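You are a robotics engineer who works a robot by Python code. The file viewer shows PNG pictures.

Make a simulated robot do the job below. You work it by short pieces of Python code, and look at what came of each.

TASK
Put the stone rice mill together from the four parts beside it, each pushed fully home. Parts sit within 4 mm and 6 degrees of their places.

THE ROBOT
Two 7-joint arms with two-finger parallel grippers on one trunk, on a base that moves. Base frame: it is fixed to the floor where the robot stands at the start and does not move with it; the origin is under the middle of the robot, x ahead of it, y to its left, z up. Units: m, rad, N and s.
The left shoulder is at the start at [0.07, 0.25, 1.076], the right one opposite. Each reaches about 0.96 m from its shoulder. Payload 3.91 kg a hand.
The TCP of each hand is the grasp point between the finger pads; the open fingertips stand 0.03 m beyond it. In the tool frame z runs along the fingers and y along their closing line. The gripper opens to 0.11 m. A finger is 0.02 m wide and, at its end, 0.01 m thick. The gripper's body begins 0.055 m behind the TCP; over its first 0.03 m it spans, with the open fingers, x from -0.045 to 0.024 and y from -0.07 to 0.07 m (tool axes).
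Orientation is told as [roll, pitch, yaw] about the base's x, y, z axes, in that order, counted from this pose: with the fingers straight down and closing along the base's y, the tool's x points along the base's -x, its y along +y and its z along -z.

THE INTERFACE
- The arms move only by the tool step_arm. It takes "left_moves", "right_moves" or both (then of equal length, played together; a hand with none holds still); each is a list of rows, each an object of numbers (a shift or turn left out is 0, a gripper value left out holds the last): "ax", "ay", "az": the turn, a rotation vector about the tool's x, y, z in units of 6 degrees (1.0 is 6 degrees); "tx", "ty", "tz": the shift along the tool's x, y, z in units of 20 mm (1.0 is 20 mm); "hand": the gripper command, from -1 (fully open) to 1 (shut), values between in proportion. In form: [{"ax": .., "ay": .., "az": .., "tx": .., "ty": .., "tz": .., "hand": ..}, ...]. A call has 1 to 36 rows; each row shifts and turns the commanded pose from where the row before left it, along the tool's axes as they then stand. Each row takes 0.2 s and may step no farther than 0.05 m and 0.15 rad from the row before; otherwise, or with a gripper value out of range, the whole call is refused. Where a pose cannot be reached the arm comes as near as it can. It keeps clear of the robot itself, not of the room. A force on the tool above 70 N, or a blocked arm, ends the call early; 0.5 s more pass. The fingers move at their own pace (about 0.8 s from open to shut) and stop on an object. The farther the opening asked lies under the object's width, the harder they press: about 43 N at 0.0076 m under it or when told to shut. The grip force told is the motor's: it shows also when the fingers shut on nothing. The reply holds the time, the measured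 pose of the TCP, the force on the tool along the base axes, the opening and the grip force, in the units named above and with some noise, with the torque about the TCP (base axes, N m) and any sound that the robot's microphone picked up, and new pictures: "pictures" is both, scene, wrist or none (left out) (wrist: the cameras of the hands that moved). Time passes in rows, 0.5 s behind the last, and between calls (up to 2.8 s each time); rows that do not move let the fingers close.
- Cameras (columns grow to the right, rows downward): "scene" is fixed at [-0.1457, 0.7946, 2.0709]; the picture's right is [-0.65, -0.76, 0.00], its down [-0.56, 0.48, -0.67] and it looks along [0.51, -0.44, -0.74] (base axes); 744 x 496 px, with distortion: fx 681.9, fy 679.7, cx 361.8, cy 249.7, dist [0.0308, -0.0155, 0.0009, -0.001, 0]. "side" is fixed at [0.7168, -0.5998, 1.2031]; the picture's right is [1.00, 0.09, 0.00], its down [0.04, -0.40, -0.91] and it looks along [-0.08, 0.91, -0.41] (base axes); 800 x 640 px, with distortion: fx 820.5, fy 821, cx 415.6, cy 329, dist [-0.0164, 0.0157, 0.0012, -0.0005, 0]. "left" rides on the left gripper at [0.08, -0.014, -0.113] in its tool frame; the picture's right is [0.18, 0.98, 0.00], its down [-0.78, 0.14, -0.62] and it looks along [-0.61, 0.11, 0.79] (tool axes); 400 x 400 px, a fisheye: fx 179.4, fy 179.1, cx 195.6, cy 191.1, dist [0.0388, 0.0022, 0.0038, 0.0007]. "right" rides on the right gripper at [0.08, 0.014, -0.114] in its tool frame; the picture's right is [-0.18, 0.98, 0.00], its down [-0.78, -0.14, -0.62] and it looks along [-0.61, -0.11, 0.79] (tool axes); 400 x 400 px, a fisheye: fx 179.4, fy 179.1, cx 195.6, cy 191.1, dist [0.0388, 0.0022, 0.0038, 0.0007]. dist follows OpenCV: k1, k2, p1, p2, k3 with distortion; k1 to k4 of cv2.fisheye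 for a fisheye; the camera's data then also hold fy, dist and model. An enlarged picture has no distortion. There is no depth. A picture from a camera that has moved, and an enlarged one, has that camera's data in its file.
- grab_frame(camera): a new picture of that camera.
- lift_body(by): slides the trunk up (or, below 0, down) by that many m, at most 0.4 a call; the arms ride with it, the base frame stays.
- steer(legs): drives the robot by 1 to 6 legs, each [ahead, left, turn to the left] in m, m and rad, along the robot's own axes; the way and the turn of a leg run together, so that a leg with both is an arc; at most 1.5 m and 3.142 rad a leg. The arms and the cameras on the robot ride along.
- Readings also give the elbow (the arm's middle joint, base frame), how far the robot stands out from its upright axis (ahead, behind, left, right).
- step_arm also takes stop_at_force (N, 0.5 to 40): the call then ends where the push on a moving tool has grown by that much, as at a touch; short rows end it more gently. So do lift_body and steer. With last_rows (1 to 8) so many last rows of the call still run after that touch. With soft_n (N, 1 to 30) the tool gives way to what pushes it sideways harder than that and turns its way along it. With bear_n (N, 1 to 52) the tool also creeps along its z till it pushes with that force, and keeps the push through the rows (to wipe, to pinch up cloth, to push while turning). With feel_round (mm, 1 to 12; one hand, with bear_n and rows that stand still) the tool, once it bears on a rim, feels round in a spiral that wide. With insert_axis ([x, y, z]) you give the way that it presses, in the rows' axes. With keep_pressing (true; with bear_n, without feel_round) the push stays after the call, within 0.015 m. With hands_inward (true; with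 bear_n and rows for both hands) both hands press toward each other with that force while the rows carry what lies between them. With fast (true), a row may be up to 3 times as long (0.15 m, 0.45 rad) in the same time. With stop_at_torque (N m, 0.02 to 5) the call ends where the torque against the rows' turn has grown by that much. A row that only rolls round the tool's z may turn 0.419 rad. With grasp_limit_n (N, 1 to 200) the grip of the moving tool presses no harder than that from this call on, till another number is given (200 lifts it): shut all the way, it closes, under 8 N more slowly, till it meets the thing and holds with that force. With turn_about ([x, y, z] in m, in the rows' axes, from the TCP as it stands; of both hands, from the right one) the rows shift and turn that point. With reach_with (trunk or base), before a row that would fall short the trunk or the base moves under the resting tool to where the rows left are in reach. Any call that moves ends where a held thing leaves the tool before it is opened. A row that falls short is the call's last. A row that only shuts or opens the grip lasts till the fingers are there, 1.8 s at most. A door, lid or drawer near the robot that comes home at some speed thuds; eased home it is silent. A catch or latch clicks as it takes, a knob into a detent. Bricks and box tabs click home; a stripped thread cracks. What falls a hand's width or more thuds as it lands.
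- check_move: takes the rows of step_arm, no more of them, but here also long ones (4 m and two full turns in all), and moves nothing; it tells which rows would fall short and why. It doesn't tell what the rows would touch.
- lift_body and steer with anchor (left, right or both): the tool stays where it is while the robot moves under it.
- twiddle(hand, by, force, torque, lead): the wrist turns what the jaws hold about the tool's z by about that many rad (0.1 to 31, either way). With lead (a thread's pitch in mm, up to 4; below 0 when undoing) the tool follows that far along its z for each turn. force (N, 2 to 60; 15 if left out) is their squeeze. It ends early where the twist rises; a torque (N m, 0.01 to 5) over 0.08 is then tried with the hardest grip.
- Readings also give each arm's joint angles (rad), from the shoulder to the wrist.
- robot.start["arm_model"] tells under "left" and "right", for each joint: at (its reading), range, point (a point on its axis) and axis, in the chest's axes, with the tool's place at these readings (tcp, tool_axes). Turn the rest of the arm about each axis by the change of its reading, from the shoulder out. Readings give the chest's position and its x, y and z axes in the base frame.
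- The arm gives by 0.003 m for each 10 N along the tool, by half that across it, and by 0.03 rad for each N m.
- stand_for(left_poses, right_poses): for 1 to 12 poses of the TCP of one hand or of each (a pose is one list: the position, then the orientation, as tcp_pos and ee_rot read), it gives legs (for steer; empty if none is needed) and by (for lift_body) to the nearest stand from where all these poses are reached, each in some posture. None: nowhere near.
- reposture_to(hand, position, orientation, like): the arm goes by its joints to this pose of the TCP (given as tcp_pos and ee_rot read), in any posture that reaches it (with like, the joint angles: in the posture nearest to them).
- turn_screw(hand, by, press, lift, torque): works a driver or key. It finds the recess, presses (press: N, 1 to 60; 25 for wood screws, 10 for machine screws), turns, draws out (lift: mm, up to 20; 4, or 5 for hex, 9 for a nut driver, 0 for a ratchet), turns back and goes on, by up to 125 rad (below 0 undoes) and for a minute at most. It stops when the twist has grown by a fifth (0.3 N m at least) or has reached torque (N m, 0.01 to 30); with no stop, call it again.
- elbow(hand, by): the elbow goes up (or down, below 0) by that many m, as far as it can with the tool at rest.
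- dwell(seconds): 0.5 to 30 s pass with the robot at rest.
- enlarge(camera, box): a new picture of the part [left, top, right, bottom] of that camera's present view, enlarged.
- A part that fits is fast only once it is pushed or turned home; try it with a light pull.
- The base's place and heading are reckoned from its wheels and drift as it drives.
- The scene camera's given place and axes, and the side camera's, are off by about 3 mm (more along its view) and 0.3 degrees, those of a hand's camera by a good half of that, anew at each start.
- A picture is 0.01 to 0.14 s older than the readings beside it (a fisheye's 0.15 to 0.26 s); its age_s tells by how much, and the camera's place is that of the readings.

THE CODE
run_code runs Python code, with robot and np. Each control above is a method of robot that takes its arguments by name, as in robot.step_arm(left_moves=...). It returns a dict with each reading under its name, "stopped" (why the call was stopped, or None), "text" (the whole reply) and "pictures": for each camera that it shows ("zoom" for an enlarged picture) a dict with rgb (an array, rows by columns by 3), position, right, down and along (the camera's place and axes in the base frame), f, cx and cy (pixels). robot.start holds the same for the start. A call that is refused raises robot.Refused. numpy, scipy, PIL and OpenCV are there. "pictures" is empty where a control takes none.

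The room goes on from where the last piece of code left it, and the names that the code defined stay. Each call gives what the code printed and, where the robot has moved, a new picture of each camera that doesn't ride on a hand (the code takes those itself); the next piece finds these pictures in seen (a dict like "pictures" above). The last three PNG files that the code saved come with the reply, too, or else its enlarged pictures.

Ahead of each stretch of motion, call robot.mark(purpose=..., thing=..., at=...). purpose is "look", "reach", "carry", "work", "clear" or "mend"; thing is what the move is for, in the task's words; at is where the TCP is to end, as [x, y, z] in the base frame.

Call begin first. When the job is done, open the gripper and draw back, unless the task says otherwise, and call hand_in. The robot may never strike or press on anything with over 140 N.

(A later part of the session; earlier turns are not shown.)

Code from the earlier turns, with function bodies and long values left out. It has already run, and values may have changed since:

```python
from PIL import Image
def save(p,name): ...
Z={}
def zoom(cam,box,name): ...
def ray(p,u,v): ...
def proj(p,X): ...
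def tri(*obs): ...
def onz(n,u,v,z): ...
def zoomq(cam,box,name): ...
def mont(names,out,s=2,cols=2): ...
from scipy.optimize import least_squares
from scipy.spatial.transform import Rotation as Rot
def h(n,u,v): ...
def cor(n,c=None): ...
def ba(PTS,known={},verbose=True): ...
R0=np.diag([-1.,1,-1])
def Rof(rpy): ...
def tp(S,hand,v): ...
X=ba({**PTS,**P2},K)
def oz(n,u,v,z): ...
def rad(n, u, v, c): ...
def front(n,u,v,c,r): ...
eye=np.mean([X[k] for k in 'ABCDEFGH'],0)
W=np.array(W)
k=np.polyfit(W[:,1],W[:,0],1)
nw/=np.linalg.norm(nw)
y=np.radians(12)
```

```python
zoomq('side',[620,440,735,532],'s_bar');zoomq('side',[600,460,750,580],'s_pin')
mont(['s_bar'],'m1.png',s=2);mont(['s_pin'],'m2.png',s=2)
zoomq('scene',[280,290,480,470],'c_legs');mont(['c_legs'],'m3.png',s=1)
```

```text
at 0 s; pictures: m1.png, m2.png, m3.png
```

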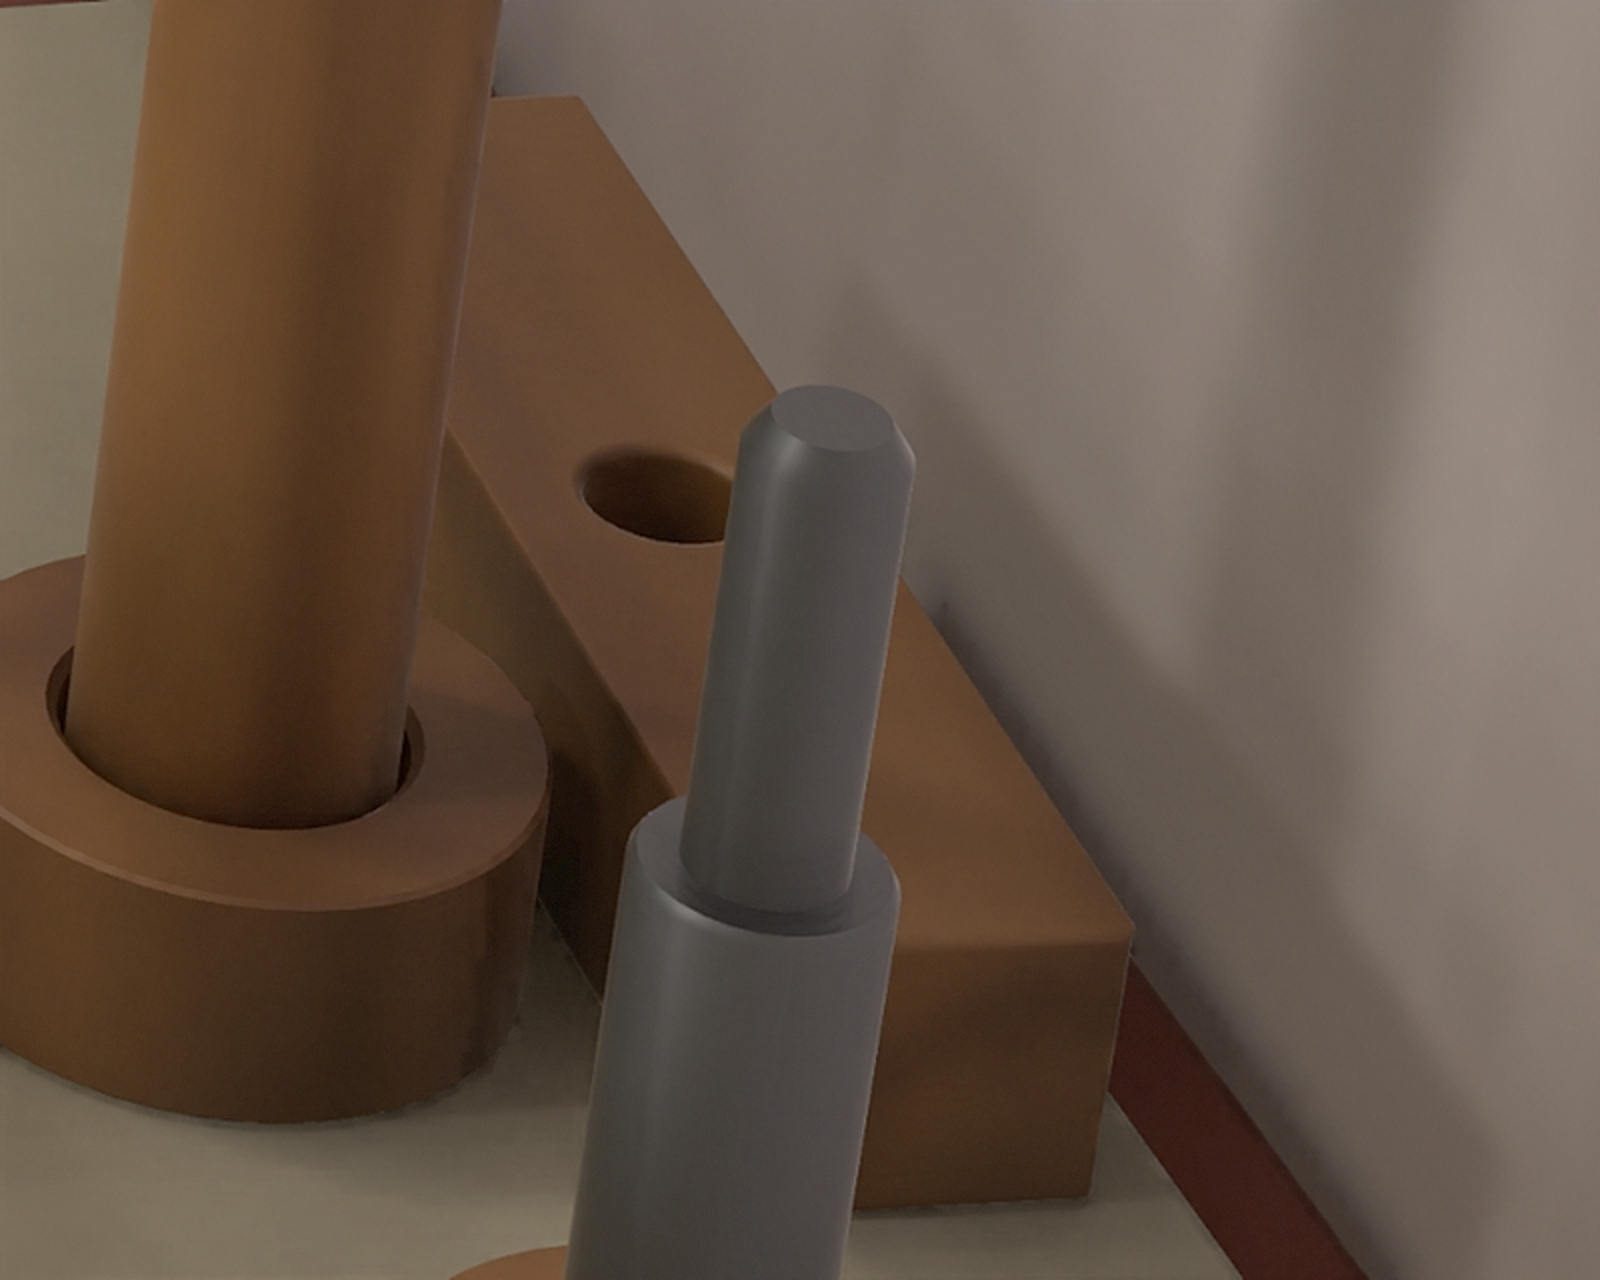

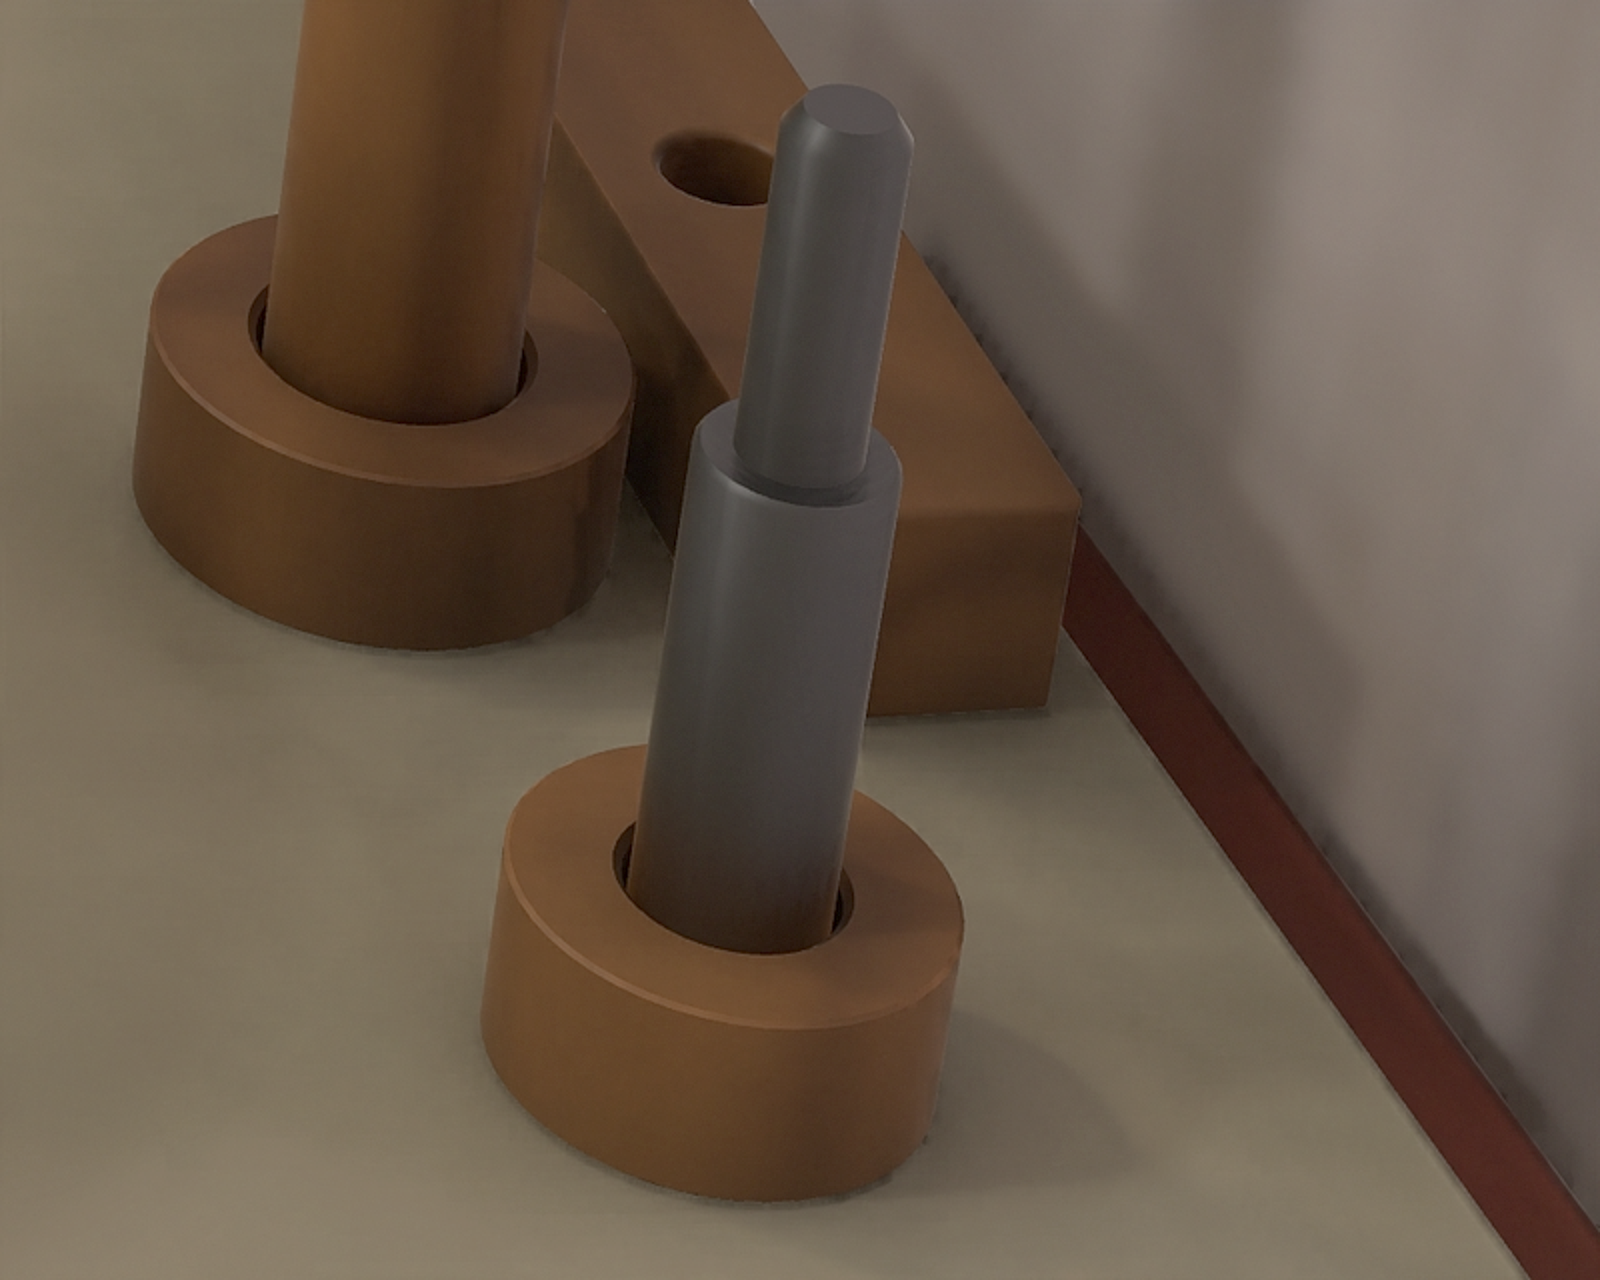

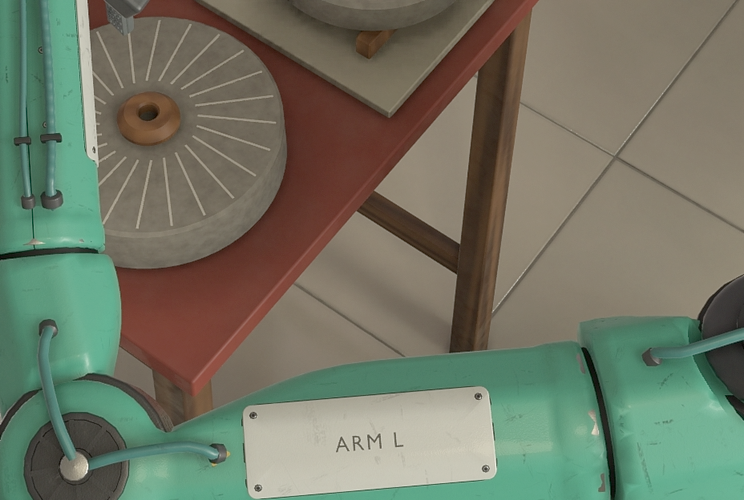

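```python
def tric(*obs): return tri(*[(cor(n),u,v) for n,u,v in obs])
print(tric(h('s_bar',579,95),h('c_bar',190,677)),tric(h('s_bar',661,493),h('c_bar',649,434)))
for zt in (.7505,.7512,.752):
    a=oz(*h('s_bar',579,95),zt);d=oz(*h('s_bar',1136,930),zt);hh=oz(*h('s_bar',661,493),zt)
    a2=oz(*h('c_bar',190,677),zt);b2=oz(*h('c_bar',377,800),zt);h2=oz(*h('c_bar',649,434),zt);g=oz(*h('c_bar',930,345),zt)
    print(zt,a.round(4),d.round(4),np.linalg.norm(a-d).round(4),np.degrees(np.arctan2(*(a-d)[[1,0]])).round(1),hh.round(4),'|',np.linalg.norm(a2-b2).round(4),2*np.linalg.norm((a2+b2)/2-h2).round(4),np.degrees(np.arctan2(*(b2-g)[[1,0]])).round(1),h2.round(4))
print('hole d',np.linalg.norm(oz(*h('c_bar',591,440),.751)-oz(*h('c_bar',708,436),.751)))
AM=robot.start['arm_model']
def fk(hand,q,full=False):
    m=AM[hand];Rm=np.eye(3);t=np.zeros(3);P=[];A=[]
    for i in range(7):
        p=np.array(m['point'][i]);a=np.array(m['axis'][i]);a=a/np.linalg.norm(a)
        P.append(Rm@p+t);A.append(Rm@a)
        Ri=Rot.from_rotvec(a*(q[i]-m['at'][i])).as_matrix()
        t=Rm@(p-Ri@p)+t;Rm=Rm@Ri
    p=Rm@np.array(m['tcp'])+t;R=Rm@np.array(m['tool_axes']).T
    return (p,R,P,A) if full else (p,R)
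def ik(hand,p,R,chest,q0=None):
    cp,cR=chest;m=AM[hand];pl=cR.T@(np.array(p)-cp);Rl=cR.T@R
    lo,hi=np.array(m['range']).T;q0=np.clip(np.array(m['at'] if q0 is None else q0),lo+.02,hi-.02)
    def r(q):
        a,B=fk(hand,q);return np.r_[(a-pl)*100,Rot.from_matrix(B.T@Rl).as_rotvec()*30,(q-q0)*.1]
    s=least_squares(r,q0,bounds=(lo+.01,hi-.01));a,B,P,A=fk(hand,s.x,True)
    return s.x,np.linalg.norm(a-pl),cp+cR@P[3],cp+cR@P[5],cR@A[5]
def RYL(yaw,lean=0): # yaw deg; lean deg: wrist comes back toward the camera side
    return Rot.from_euler('z',yaw,degrees=True).as_matrix()@Rot.from_euler('y',-lean,degrees=True).as_matrix()@R0
print(RYL(0,15)[:,2])
ns=np.array([-nw[1],nw[0],0])
def test(x,y,hd,z=1.075):
    cR=Rot.from_euler('z',hd,degrees=True).as_matrix();ch=(np.array([x,y,z])+cR@[.005,0,0],cR)
    print('stand',x,y,hd,z,'d',(np.array([x,y,0])@nw).round(3),'s',(np.array([x,y,0])@ns).round(3))
    q={'left':None,'right':None}
    for hand,nm,p,R in [('right','pin',[.8846,-.013,.823],RYL(12,0)),('right','pin in',[.651,.291,.842],RYL(45,0)),('right','run',[.684,.012,.82],RYL(-12.7)),('right','run up',[.651,.291,.93],RYL(-12.7)),('right','run in',[.651,.291,.84],RYL(-12.7)),('right','han',[.869,.06,.855],RYL(12)),('right','han in',[.635,.219,.9],RYL(30)),('left','bar',[.895,.083,.765],RYL(10,15)),('left','bar in',[.651,.291,.84],RYL(-102,15))]:
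        q[hand],e,el,wr,ax=ik(hand,p,R,ch,q[hand]);c=abs(ax@nw)
        print(' ',nm,q[hand].round(2),round(e*1000,1),'elb',el.round(2),'wall',round(.938-wr@nw-.05*c-.045*np.sqrt(1-c*c),3))
test(.19,.06,12);test(.19,.10,12)
```

```text
(array([0.9056, 0.1371, 0.7514]), [0.1, 0.1]) (array([0.9018, 0.0846, 0.7517]), [0.3, 0.3])
0.7505 [0.9059 0.1385 0.7505] [0.9235 0.0372 0.7505] 0.1028 99.8 [0.902  0.0861 0.7505] | 0.0247 0.1032 99.4 [0.9032 0.0839 0.7505]
0.7512 [0.9056 0.1374 0.7512] [0.9231 0.0362 0.7512] 0.1027 99.8 [0.9017 0.0851 0.7512] | 0.0247 0.1032 99.4 [0.9026 0.0843 0.7512]
0.752 [0.9053 0.136  0.752 ] [0.9228 0.035  0.752 ] 0.1025 99.8 [0.9014 0.0838 0.752 ] | 0.0247 0.103 99.4 [0.902  0.0847 0.752 ]
hole d 0.011279724032600955
[ 0.25881905  0.         -0.96592583]
stand 0.19 0.06 12 1.075 d 0.198 s 0.019
  pin [ 1.33  0.63 -1.36  1.47 -1.77  1.62 -2.33] 0.0 elb [ 0.68 -0.32  1.  ] wall 0.008
  pin in [ 1.36  0.01 -1.45  1.56 -1.78  1.68 -2.19] 0.0 elb [ 0.69 -0.08  0.99] wall 0.188
  run [ 1.22  0.73 -1.35  2.1  -1.8   1.69 -1.38] 0.0 elb [ 0.65 -0.36  0.97] wall 0.207
  run up [ 1.44 -0.01 -1.32  1.56 -1.7   1.82 -1.17] 0.0 elb [ 0.7  -0.07  1.03] wall 0.189
  run in [ 1.33  0.01 -1.43  1.56 -1.81  1.71 -1.19] 0.0 elb [ 0.69 -0.07  0.98] wall 0.188
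  han [ 1.39  0.5  -1.37  1.45 -1.74  1.66 -2.22] 0.0 elb [ 0.7  -0.27  1.01] wall 0.009
  han in [ 1.43  0.18 -1.39  1.81 -1.67  1.76 -1.84] 0.0 elb [ 0.71 -0.14  1.02] wall 0.219
  bar [ 1.24 -0.1  -1.38  1.    0.96 -1.44  1.04] 0.0 elb [0.59 0.34 0.95] wall 0.028
  bar in [ 1.16  0.73 -1.21  1.98  1.51 -1.58 -0.8 ] 0.0 elb [0.44 0.63 0.96] wall 0.157
stand 0.19 0.1 12 1.075 d 0.207 s 0.058
  pin [ 1.32  0.71 -1.35  1.51 -1.76  1.61 -2.37] 0.0 elb [ 0.66 -0.31  1.  ] wall 0.009
  pin in [ 1.35  0.11 -1.44  1.68 -1.78  1.69 -2.17] 0.0 elb [ 0.7  -0.07  0.99] wall 0.189
  run [ 1.21  0.84 -1.35  2.14 -1.79  1.66 -1.44] 0.0 elb [ 0.63 -0.35  0.98] wall 0.205
  run up [ 1.45  0.09 -1.33  1.68 -1.67  1.82 -1.15] 0.0 elb [ 0.7  -0.07  1.03] wall 0.19
  run in [ 1.33  0.11 -1.43  1.68 -1.79  1.71 -1.17] 0.0 elb [ 0.7  -0.07  0.98] wall 0.189
  han [ 1.39  0.59 -1.38  1.5  -1.73  1.65 -2.25] 0.0 elb [ 0.69 -0.26  1.02] wall 0.009
  han in [ 1.43  0.28 -1.39  1.91 -1.65  1.75 -1.84] 0.0 elb [ 0.71 -0.14  1.03] wall 0.219
  bar [ 1.26 -0.19 -1.39  0.9   0.96 -1.43  1.05] 0.0 elb [0.59 0.34 0.96] wall 0.029
  bar in [ 1.18  0.65 -1.25  1.98  1.49 -1.57 -0.72] 0.0 elb [0.46 0.64 0.96] wall 0.159
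at 0 s; pictures: none, as the robot has not moved
```

```python
robot.mark(purpose='reach',thing='pivot pin',at=[0.882,-0.0136,0.823])
S=robot.steer(legs=[[0.165,-0.06,0.0]])
print(S['text'])
```

```text
time: 2.2
left_tcp_pos: [0.7644, 0.3421, 1.0207]
left_ee_rot: [-0.002, 0.001, -0.001]
left_contact_force: [-0.3, 0.4, 0.4]
left_ft_torque: [0.04, 0.01, 0.03]
left_width: 0.1102
left_grasp_force: 0.0
left_joint angles: [1.438, 0.984, -1.019, 1.618, 1.511, -2.012, 0.6]
left_elbow: [0.4726, 0.5149, 1.0548]
right_tcp_pos: [0.6535, -0.184, 1.0641]
right_ee_rot: [-0.003, 0.002, 0.0]
right_contact_force: [-1.0, -0.1, 0.9]
right_ft_torque: [0.0, 0.01, 0.01]
right_width: 0.1101
right_grasp_force: 0.1
right_joint angles: [1.595, 0.574, -1.098, 1.953, -1.356, 2.012, -1.71]
right_elbow: [0.5808, -0.5103, 1.0957]
trunk travel left (down, up): [-0.511, 0.429]
robot x, y, heading: [0.1659, -0.0614, 0.001]
stands out: [0.654, 0.29, 0.657, 0.532]
chest position: [0.1726, -0.0566, 1.0755]
chest axes: [[1.0, -0.002, -0.0037], [0.002, 1.0, -0.0009], [0.0037, 0.0009, 1.0]]
at 2 s; pictures: scene, side
```

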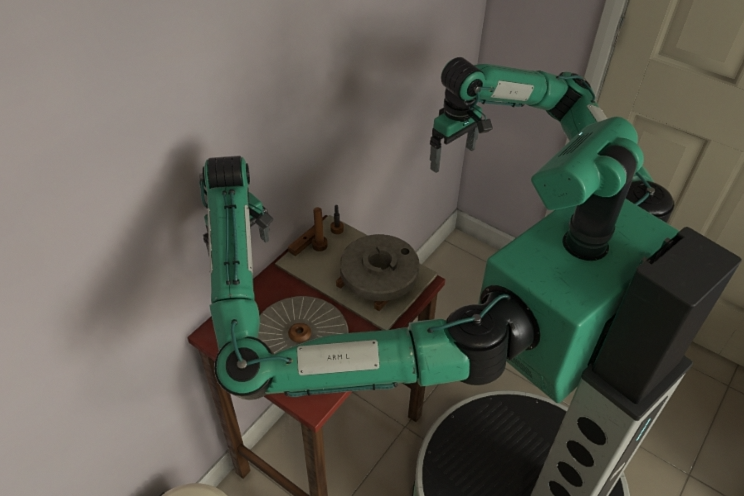

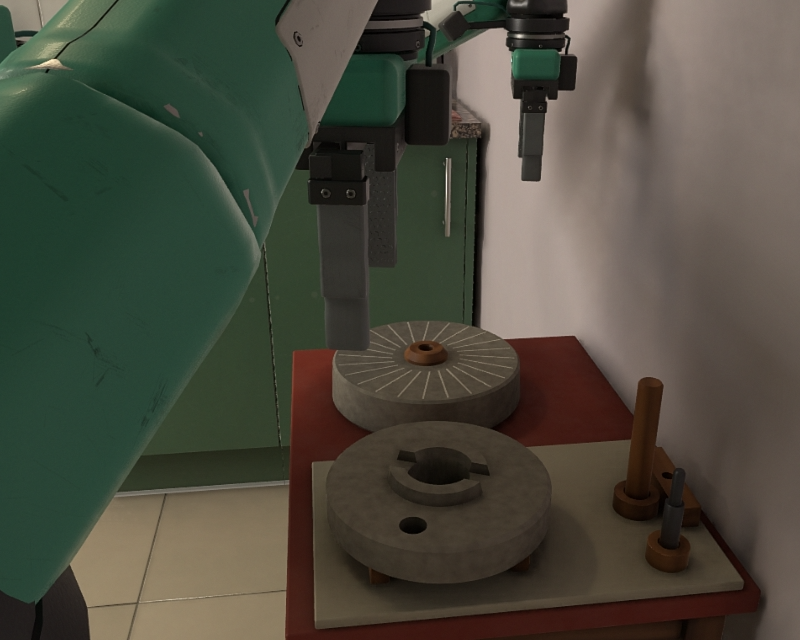

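```python
from PIL import ImageDraw
def look(cam,P,half,name):
    p=robot.grab_frame(camera=cam)['pictures'][cam]; u,v=proj(p,P)[0]
    H,Wd=p['rgb'].shape[:2]; hw=half*Wd/H
    box=[int(max(0,u-hw)),int(max(0,v-half)),int(min(Wd,u+hw)),int(min(H,v+half))]
    return zoomq(cam,box,name)
def circ(c,r,z=None,n=48):
    t=np.linspace(0,2*np.pi,n);return np.stack([c[0]+r*np.cos(t),c[1]+r*np.sin(t),np.full(n,c[2] if z is None else z)],1)
def over(names,out,curves=(),s=2):
    ims=[]
    for n in names:
        a=(255*(Z[n]['rgb']/255.)**0.7).astype(np.uint8)
        im=Image.fromarray(a).resize((a.shape[1]*s,a.shape[0]*s),Image.BICUBIC);d=ImageDraw.Draw(im)
        for c in curves:
            for u,v in (proj(cor(n),c)+.5)*s-.5:
                if abs(u)<5000 and abs(v)<5000: d.ellipse([u-1,v-1,u+1,v+1],fill=(0,255,255))
        ims.append(im)
    M=Image.new('RGB',(sum(i.size[0] for i in ims),max(i.size[1] for i in ims)));x=0
    for im in ims: M.paste(im,(x,0));x+=im.size[0]
    M.save(out)
def fing(S,hand):
    w=S[hand+'_width']/2;P=[]
    for sg in (1,-1):
        for x in np.linspace(-.01,.01,9): P+= [tp(S,hand,[x,sg*w,.03]),tp(S,hand,[x,sg*(w+.0095),.03])]
    return np.array(P)
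look('left',X['bush'],20,'l_bush2');look('left',eye,35,'l_eye2');look('right',eye,35,'r_eye2');look('right',X['bush'],15,'r_bush2')
look('side',tp(S,'left',[0,0,.01]),35,'s_lf2')
cv=[circ(X['bush'],.01),circ(X['bush'],.02),circ(eye,.03),circ(eye,.043),circ(X['rhole'],.0114)]
over(['l_bush2','l_eye2'],'m1.png',cv);over(['r_bush2','r_eye2'],'m2.png',cv);over(['s_lf2'],'m3.png',[fing(S,'left')],s=1)
```

```text
at 2 s; pictures: m1.png, m2.png, m3.png
```

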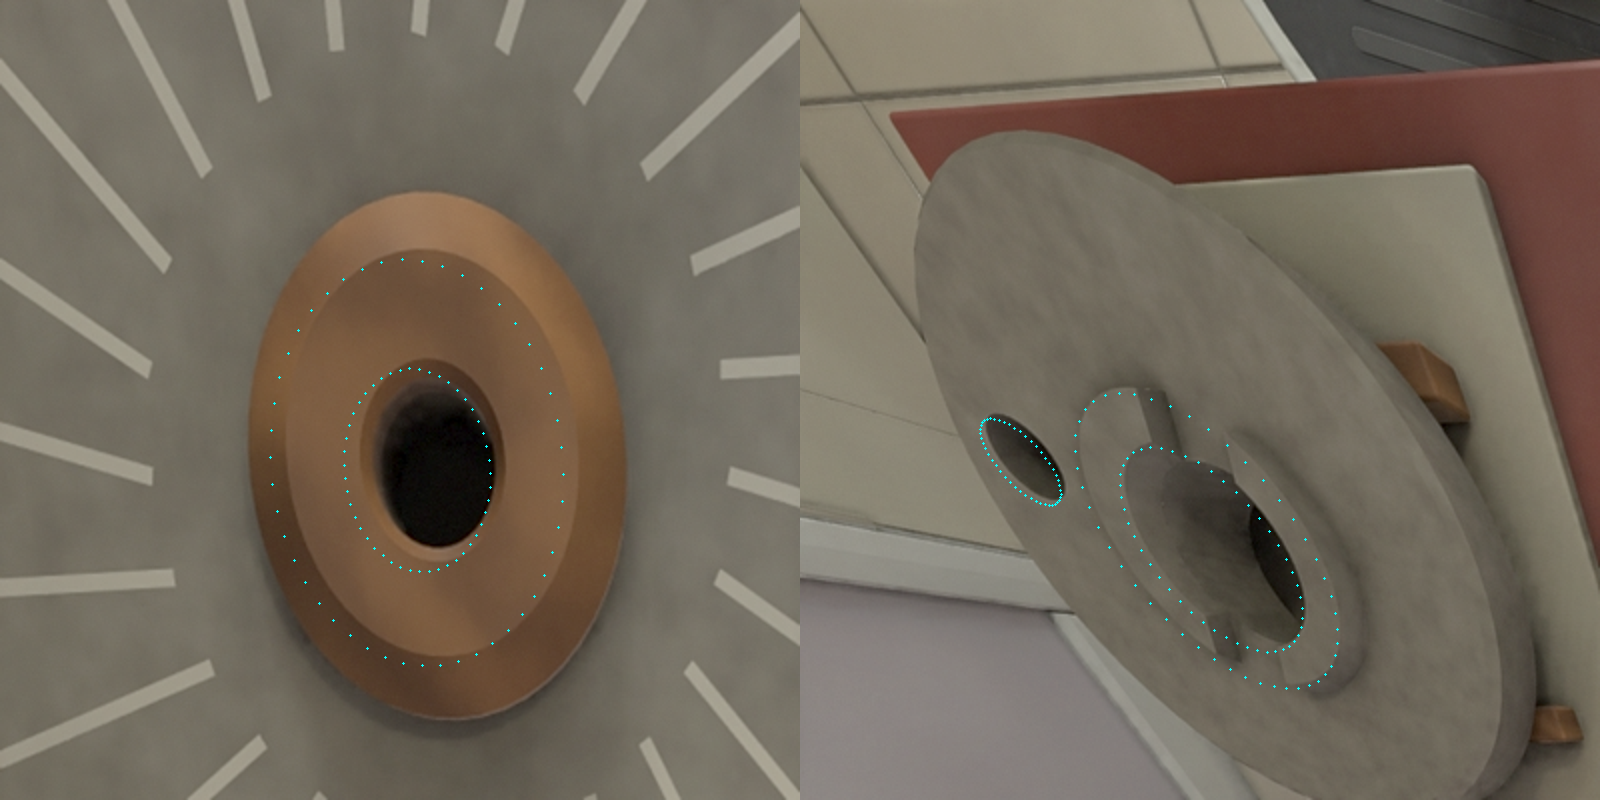

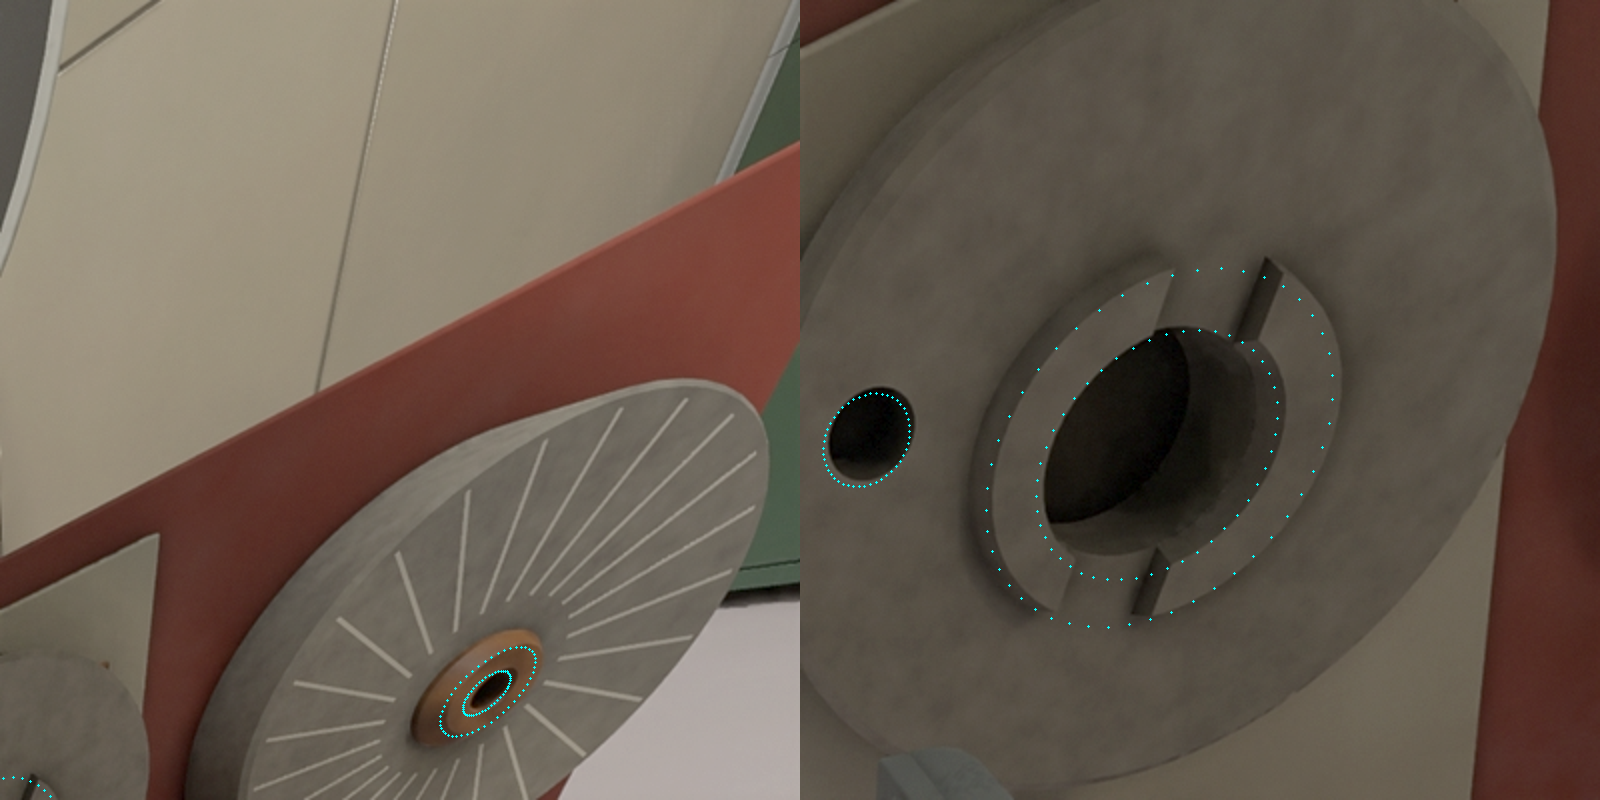

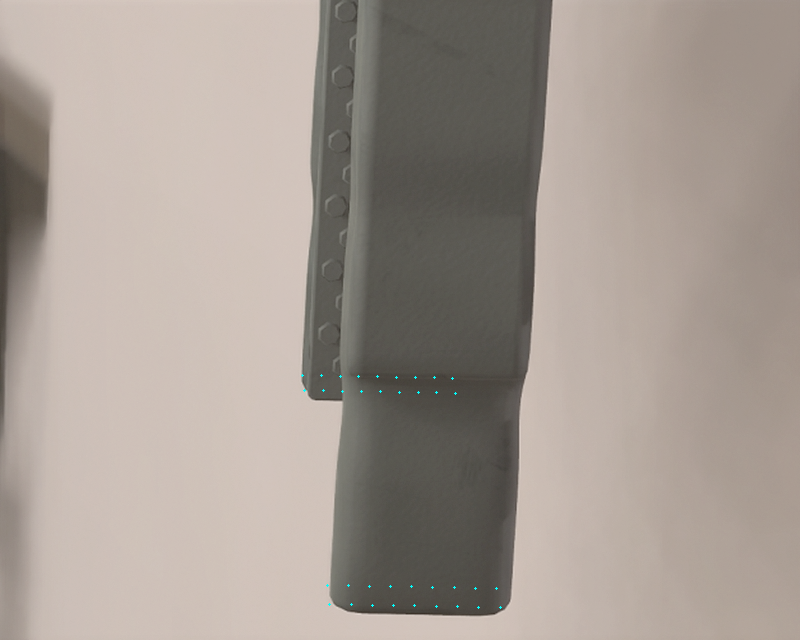

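```python
print(oz(*h('l_bush2',432,460),X['bush'][2])-X['bush'], oz(*h('r_eye2',71,433),X['rhole'][2])-X['rhole'], oz(*h('l_eye2',226,459),X['rhole'][2])-X['rhole'])
def hv(w): return float(np.clip(1-2*w/.11,-1,1))
def pose(hand,S_=None):
    S_=S_ or S; return np.array(S_[hand+'_tcp_pos']),Rof(S_[hand+'_ee_rot'])
def to_rows(p0,R0_,P,Rs,H=None):
    rows=[];p,R=p0,R0_
    for i,(q,Q) in enumerate(zip(P,Rs)):
        t=R.T@(q-p)/.02;a=Rot.from_matrix(R.T@Q).as_rotvec()/np.radians(6)
        r=dict(tx=t[0],ty=t[1],tz=t[2],ax=a[0],ay=a[1],az=a[2]);r={k:float(v) for k,v in r.items()}
        if H is not None and H[i] is not None: r['hand']=float(H[i])
        rows.append(r);p,R=q,Q
    return rows
def poly(W,rr):
    W=[np.array(w,float) for w in W];out=[W[0]]
    for i in range(1,len(W)-1):
        a,b,c=W[i-1:i+2];la,lc=np.linalg.norm(a-b),np.linalg.norm(c-b);r=rr[i-1] if hasattr(rr,'__len__') else rr
        s=b+(a-b)/la*min(r,la*(.95 if i==1 else .5));e=b+(c-b)/lc*min(r,lc*(.95 if i==len(W)-2 else .5))
        for t in np.linspace(0,1,15): out.append((1-t)**2*s+2*t*(1-t)*b+t*t*e)
    out.append(W[-1]);return np.array(out)
def plan(hand,W,R1=None,v=.18,rr=.04,rot=(0,1),grip=None,gw=(0,.6),n=None,start=None):
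    p0,Rs0=start or pose(hand);R1=Rs0 if R1 is None else R1
    C=poly([p0]+list(W),rr);L=np.r_[0,np.cumsum(np.linalg.norm(np.diff(C,axis=0),axis=1))]
    rv=Rot.from_matrix(R1@Rs0.T).as_rotvec()
    if n is None: n=int(max(2,np.ceil(L[-1]/(v*.2))+2,np.ceil(np.linalg.norm(rv)/(rot[1]-rot[0])/.13)+2))
    w=np.minimum(1,np.minimum(np.arange(n)+1,n-np.arange(n))/3.);f=np.cumsum(w)/w.sum()
    P=np.stack([np.interp(f*L[-1],L,C[:,k]) for k in range(3)],1)
    g=np.clip((f-rot[0])/(rot[1]-rot[0]),0,1)
    Rs=[Rot.from_rotvec(rv*x).as_matrix()@Rs0 for x in g]
    H=None if grip is None else [hv(grip) if x>=gw[0] else None for x in f]
    return to_rows(p0,Rs0,P,Rs,H)
def brief(hand):
    print(hand,'t',S['time'],'p',S[hand+'_tcp_pos'],'rpy',np.degrees(S[hand+'_ee_rot']).round(1),'F',S[hand+'_contact_force'],'T',S[hand+'_ft_torque'],'w',S[hand+'_width'],'g',S[hand+'_grasp_force'],'stop',S['stopped'])
    for l in S['text'].split('\n'):
        if not l.startswith(('left_','right_','time','trunk','robot x','stands','chest')): print('   ',l)
def go(hand,rows,**k):
    global S
    S=robot.step_arm(**{hand+'_moves':rows},**k);brief(hand);return S
OFF=np.array([-.001,.0016,0])
Rp=RYL(12,10)
pin=np.array([.8846,-.013,.807])+OFF
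g_pin=pin-.016*Rp[:,2];print(g_pin)
rows=plan('left',[g_pin+[-.004,0,.125],g_pin+[0,0,.042]],Rp,v=.2,rr=.05,rot=(0,.6),grip=.032)
print(len(rows),robot.check_move(left_moves=rows)['text'])
robot.mark(purpose='reach',thing='pivot pin',at=g_pin.round(4).tolist())
go('left',rows);print(S['left_joint angles'],S['left_elbow'],S['chest position'])
look('left',pin,40,'l_p1');look('side',pin+[0,0,.02],60,'s_p1')
cv=[circ(pin,.0033,.8218,16),circ(pin,.008,.789,24),circ(pin,.0178,.747),fing(S,'left')]
over(['l_p1'],'m1.png',cv);over(['s_p1'],'m2.png',[c-OFF for c in cv],s=1)
```

```text
[-0.00165032  0.00180124  0.        ] [-0.00183289  0.00113515  0.        ] [-0.00173027  0.00275504  0.        ]
[ 0.88088234 -0.01197766  0.82275692]
14 every row is in reach
left t 6.0 p [0.8809, -0.0132, 0.8646] rpy [  0.2 -10.1  11.9] F [-0.8, -1.1, 1.1] T [0.0, 0.02, 0.02] w 0.0323 g 0.0 stop None
    left joints allow a turn about the tool's z of: [4.189, -1.92]
[1.44, 0.269, -1.41, 1.279, 1.244, -1.59, 1.194] [0.6294, 0.2765, 1.0263] [0.1739, -0.06, 1.0742]
at 6 s; pictures: scene, side, m1.png, m2.png
```

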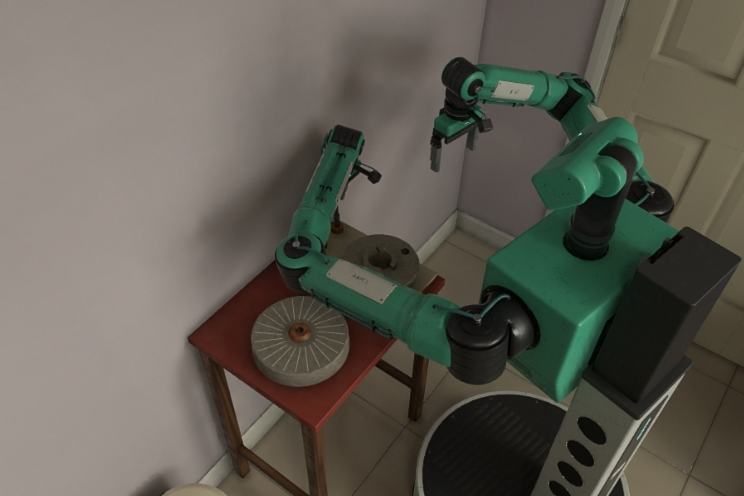

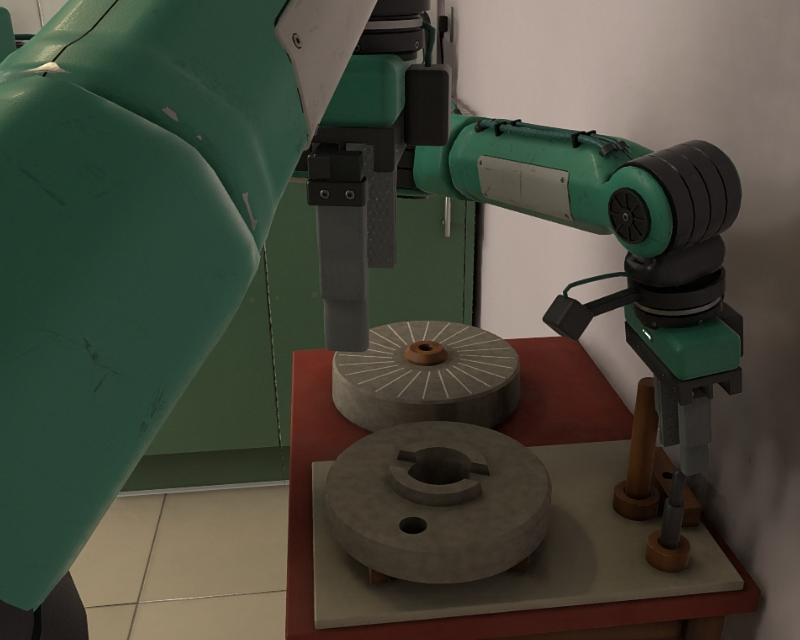

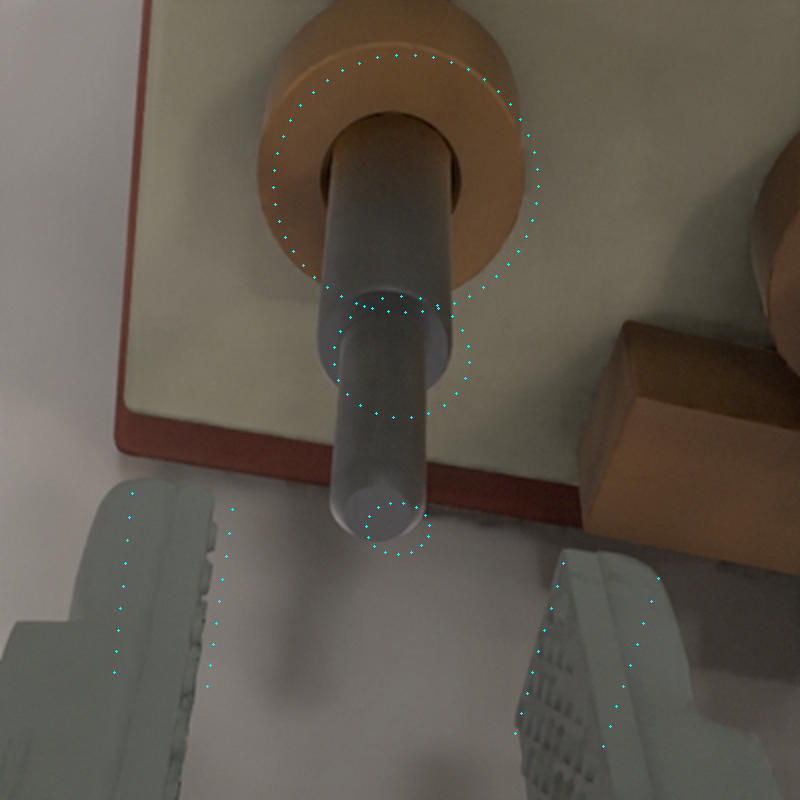

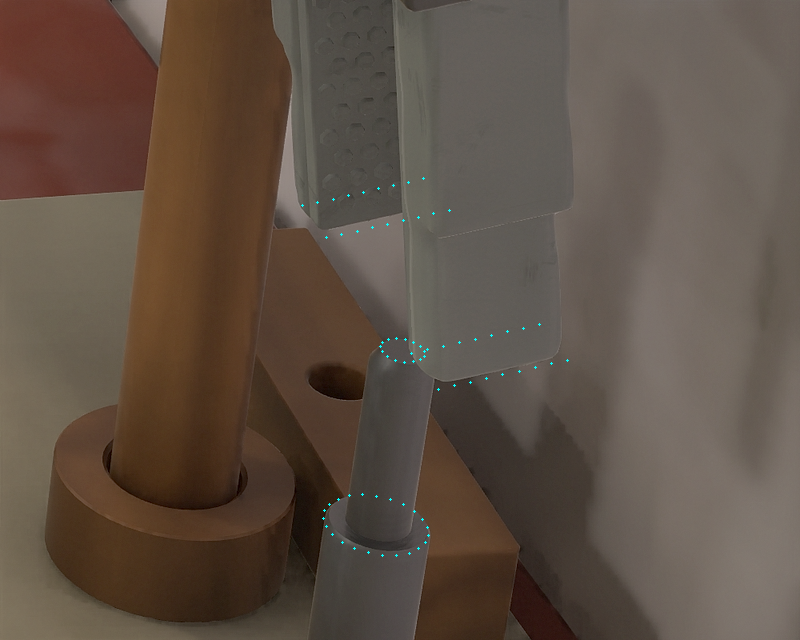

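```python
print([robot.grab_frame(camera='left')['pictures']['left']['position'] for _ in range(3)])
p,R=pose('left')
rows=plan('left',[p+[0,.0004,-.0418]],v=.08)+[dict(hand=1.0)]
go('left',rows)
look('left',pin,40,'l_p2');look('side',pin+[0,0,.01],70,'s_p2')
cv=[circ(pin,.0033,.8218,16),circ(pin,.008,.789,24),circ(pin,.0178,.747),fing(S,'left')]
over(['l_p2'],'m1.png',cv);over(['s_p2'],'m2.png',[c-OFF for c in cv],s=1)
```

```text
[array([ 0.7891, -0.0492,  0.9611]), array([ 0.7891, -0.0492,  0.9611]), array([ 0.7891, -0.0492,  0.9611])]
left t 8.1 p [0.8799, -0.0146, 0.8236] rpy [  0. -10.  12.] F [0.5, -2.0, 0.3] T [-0.14, -0.02, 0.01] w 0.0092 g 42.6 stop None
    left joints allow a turn about the tool's z of: [4.189, -1.92]
at 8 s; pictures: scene, side, m1.png, m2.png
```

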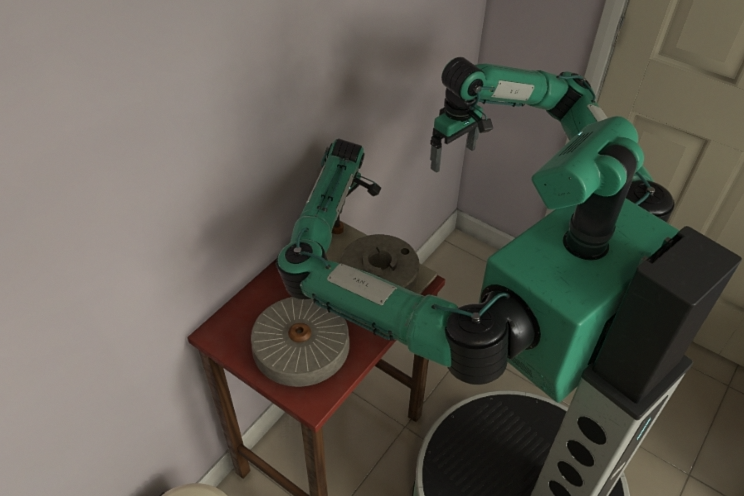

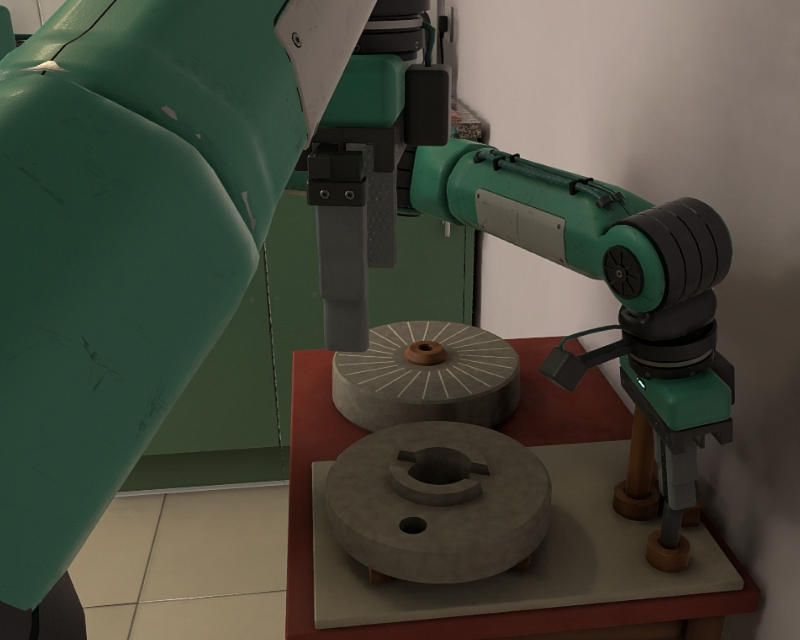

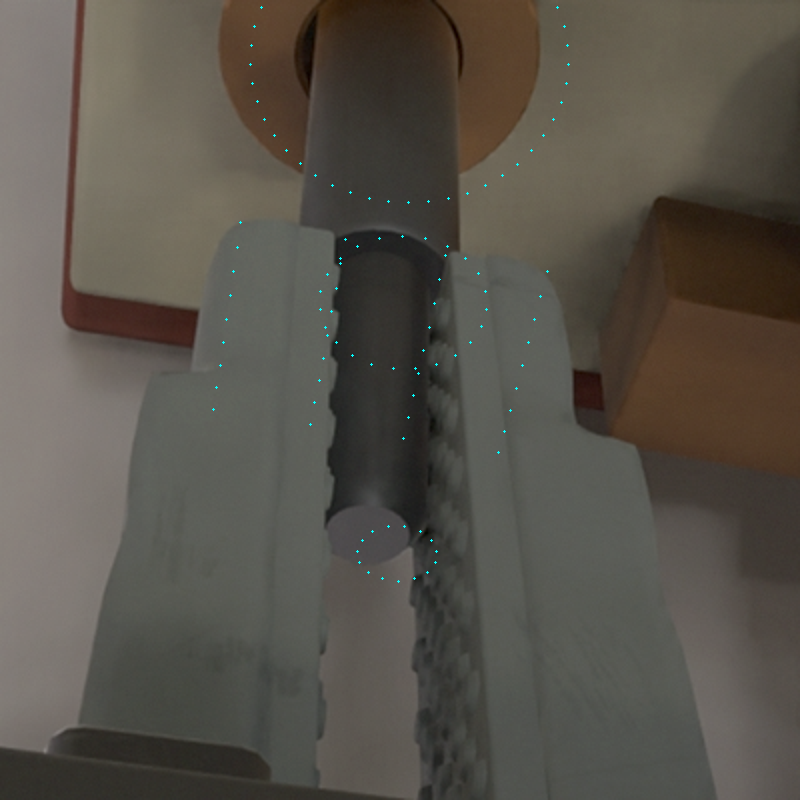

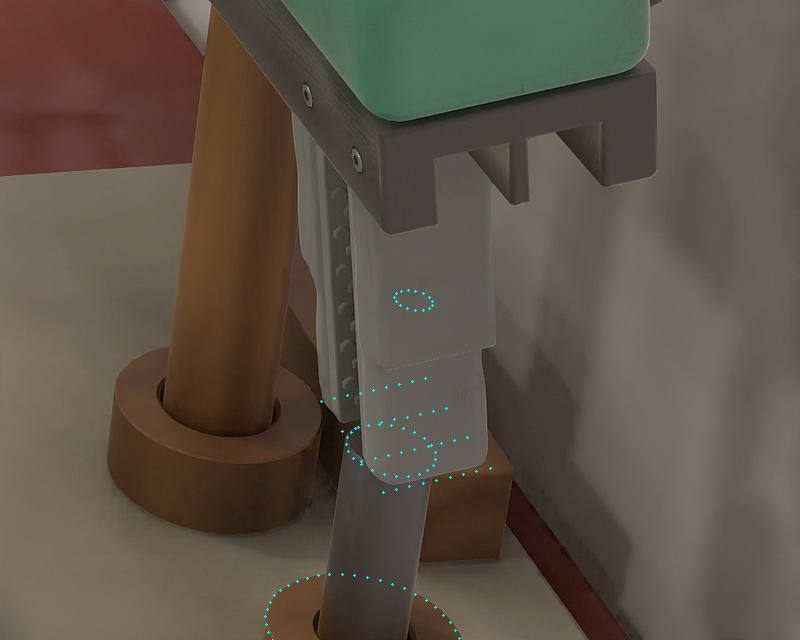

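```python
p,R=pose('left');Ppick=(p.copy(),R.copy())
bush=X['bush']+[-.0012,.0008,0]
tgt=np.array([bush[0],bush[1],0])-.016*Rp[:,2];tgt[2]=.8835
rows=plan('left',[p+[0,0,.075],[.79,.025,.915],tgt+[0,0,.035],tgt],Rp,v=.16,rr=[.04,.06,.03])
print(len(rows),robot.check_move(left_moves=rows)['text'])
robot.mark(purpose='carry',thing='pivot pin',at=[round(tgt[0],4),round(tgt[1],4),.842])
go('left',rows);print(tgt)
look('left',bush+[0,0,.02],35,'l_p3');look('side',bush+[0,0,.03],50,'s_p3');look('scene',bush+[0,0,.03],30,'c_p3')
cv=[circ(bush,.01),circ(bush,.02),fing(S,'left')]
over(['l_p3'],'m1.png',cv);over(['s_p3'],'m2.png',s=2);over(['c_p3'],'m3.png',s=1)
```

```text
18 every row is in reach
left t 12.7 p [0.6484, 0.2931, 0.8841] rpy [  0.1 -10.   12. ] F [0.8, -0.1, -0.8] T [0.02, 0.06, 0.02] w 0.0091 g 43.1 stop None
    left joints allow a turn about the tool's z of: [4.014, -1.745]
[0.6473952  0.29094933 0.8835    ]
at 13 s; pictures: scene, side, m1.png, m2.png, m3.png
```

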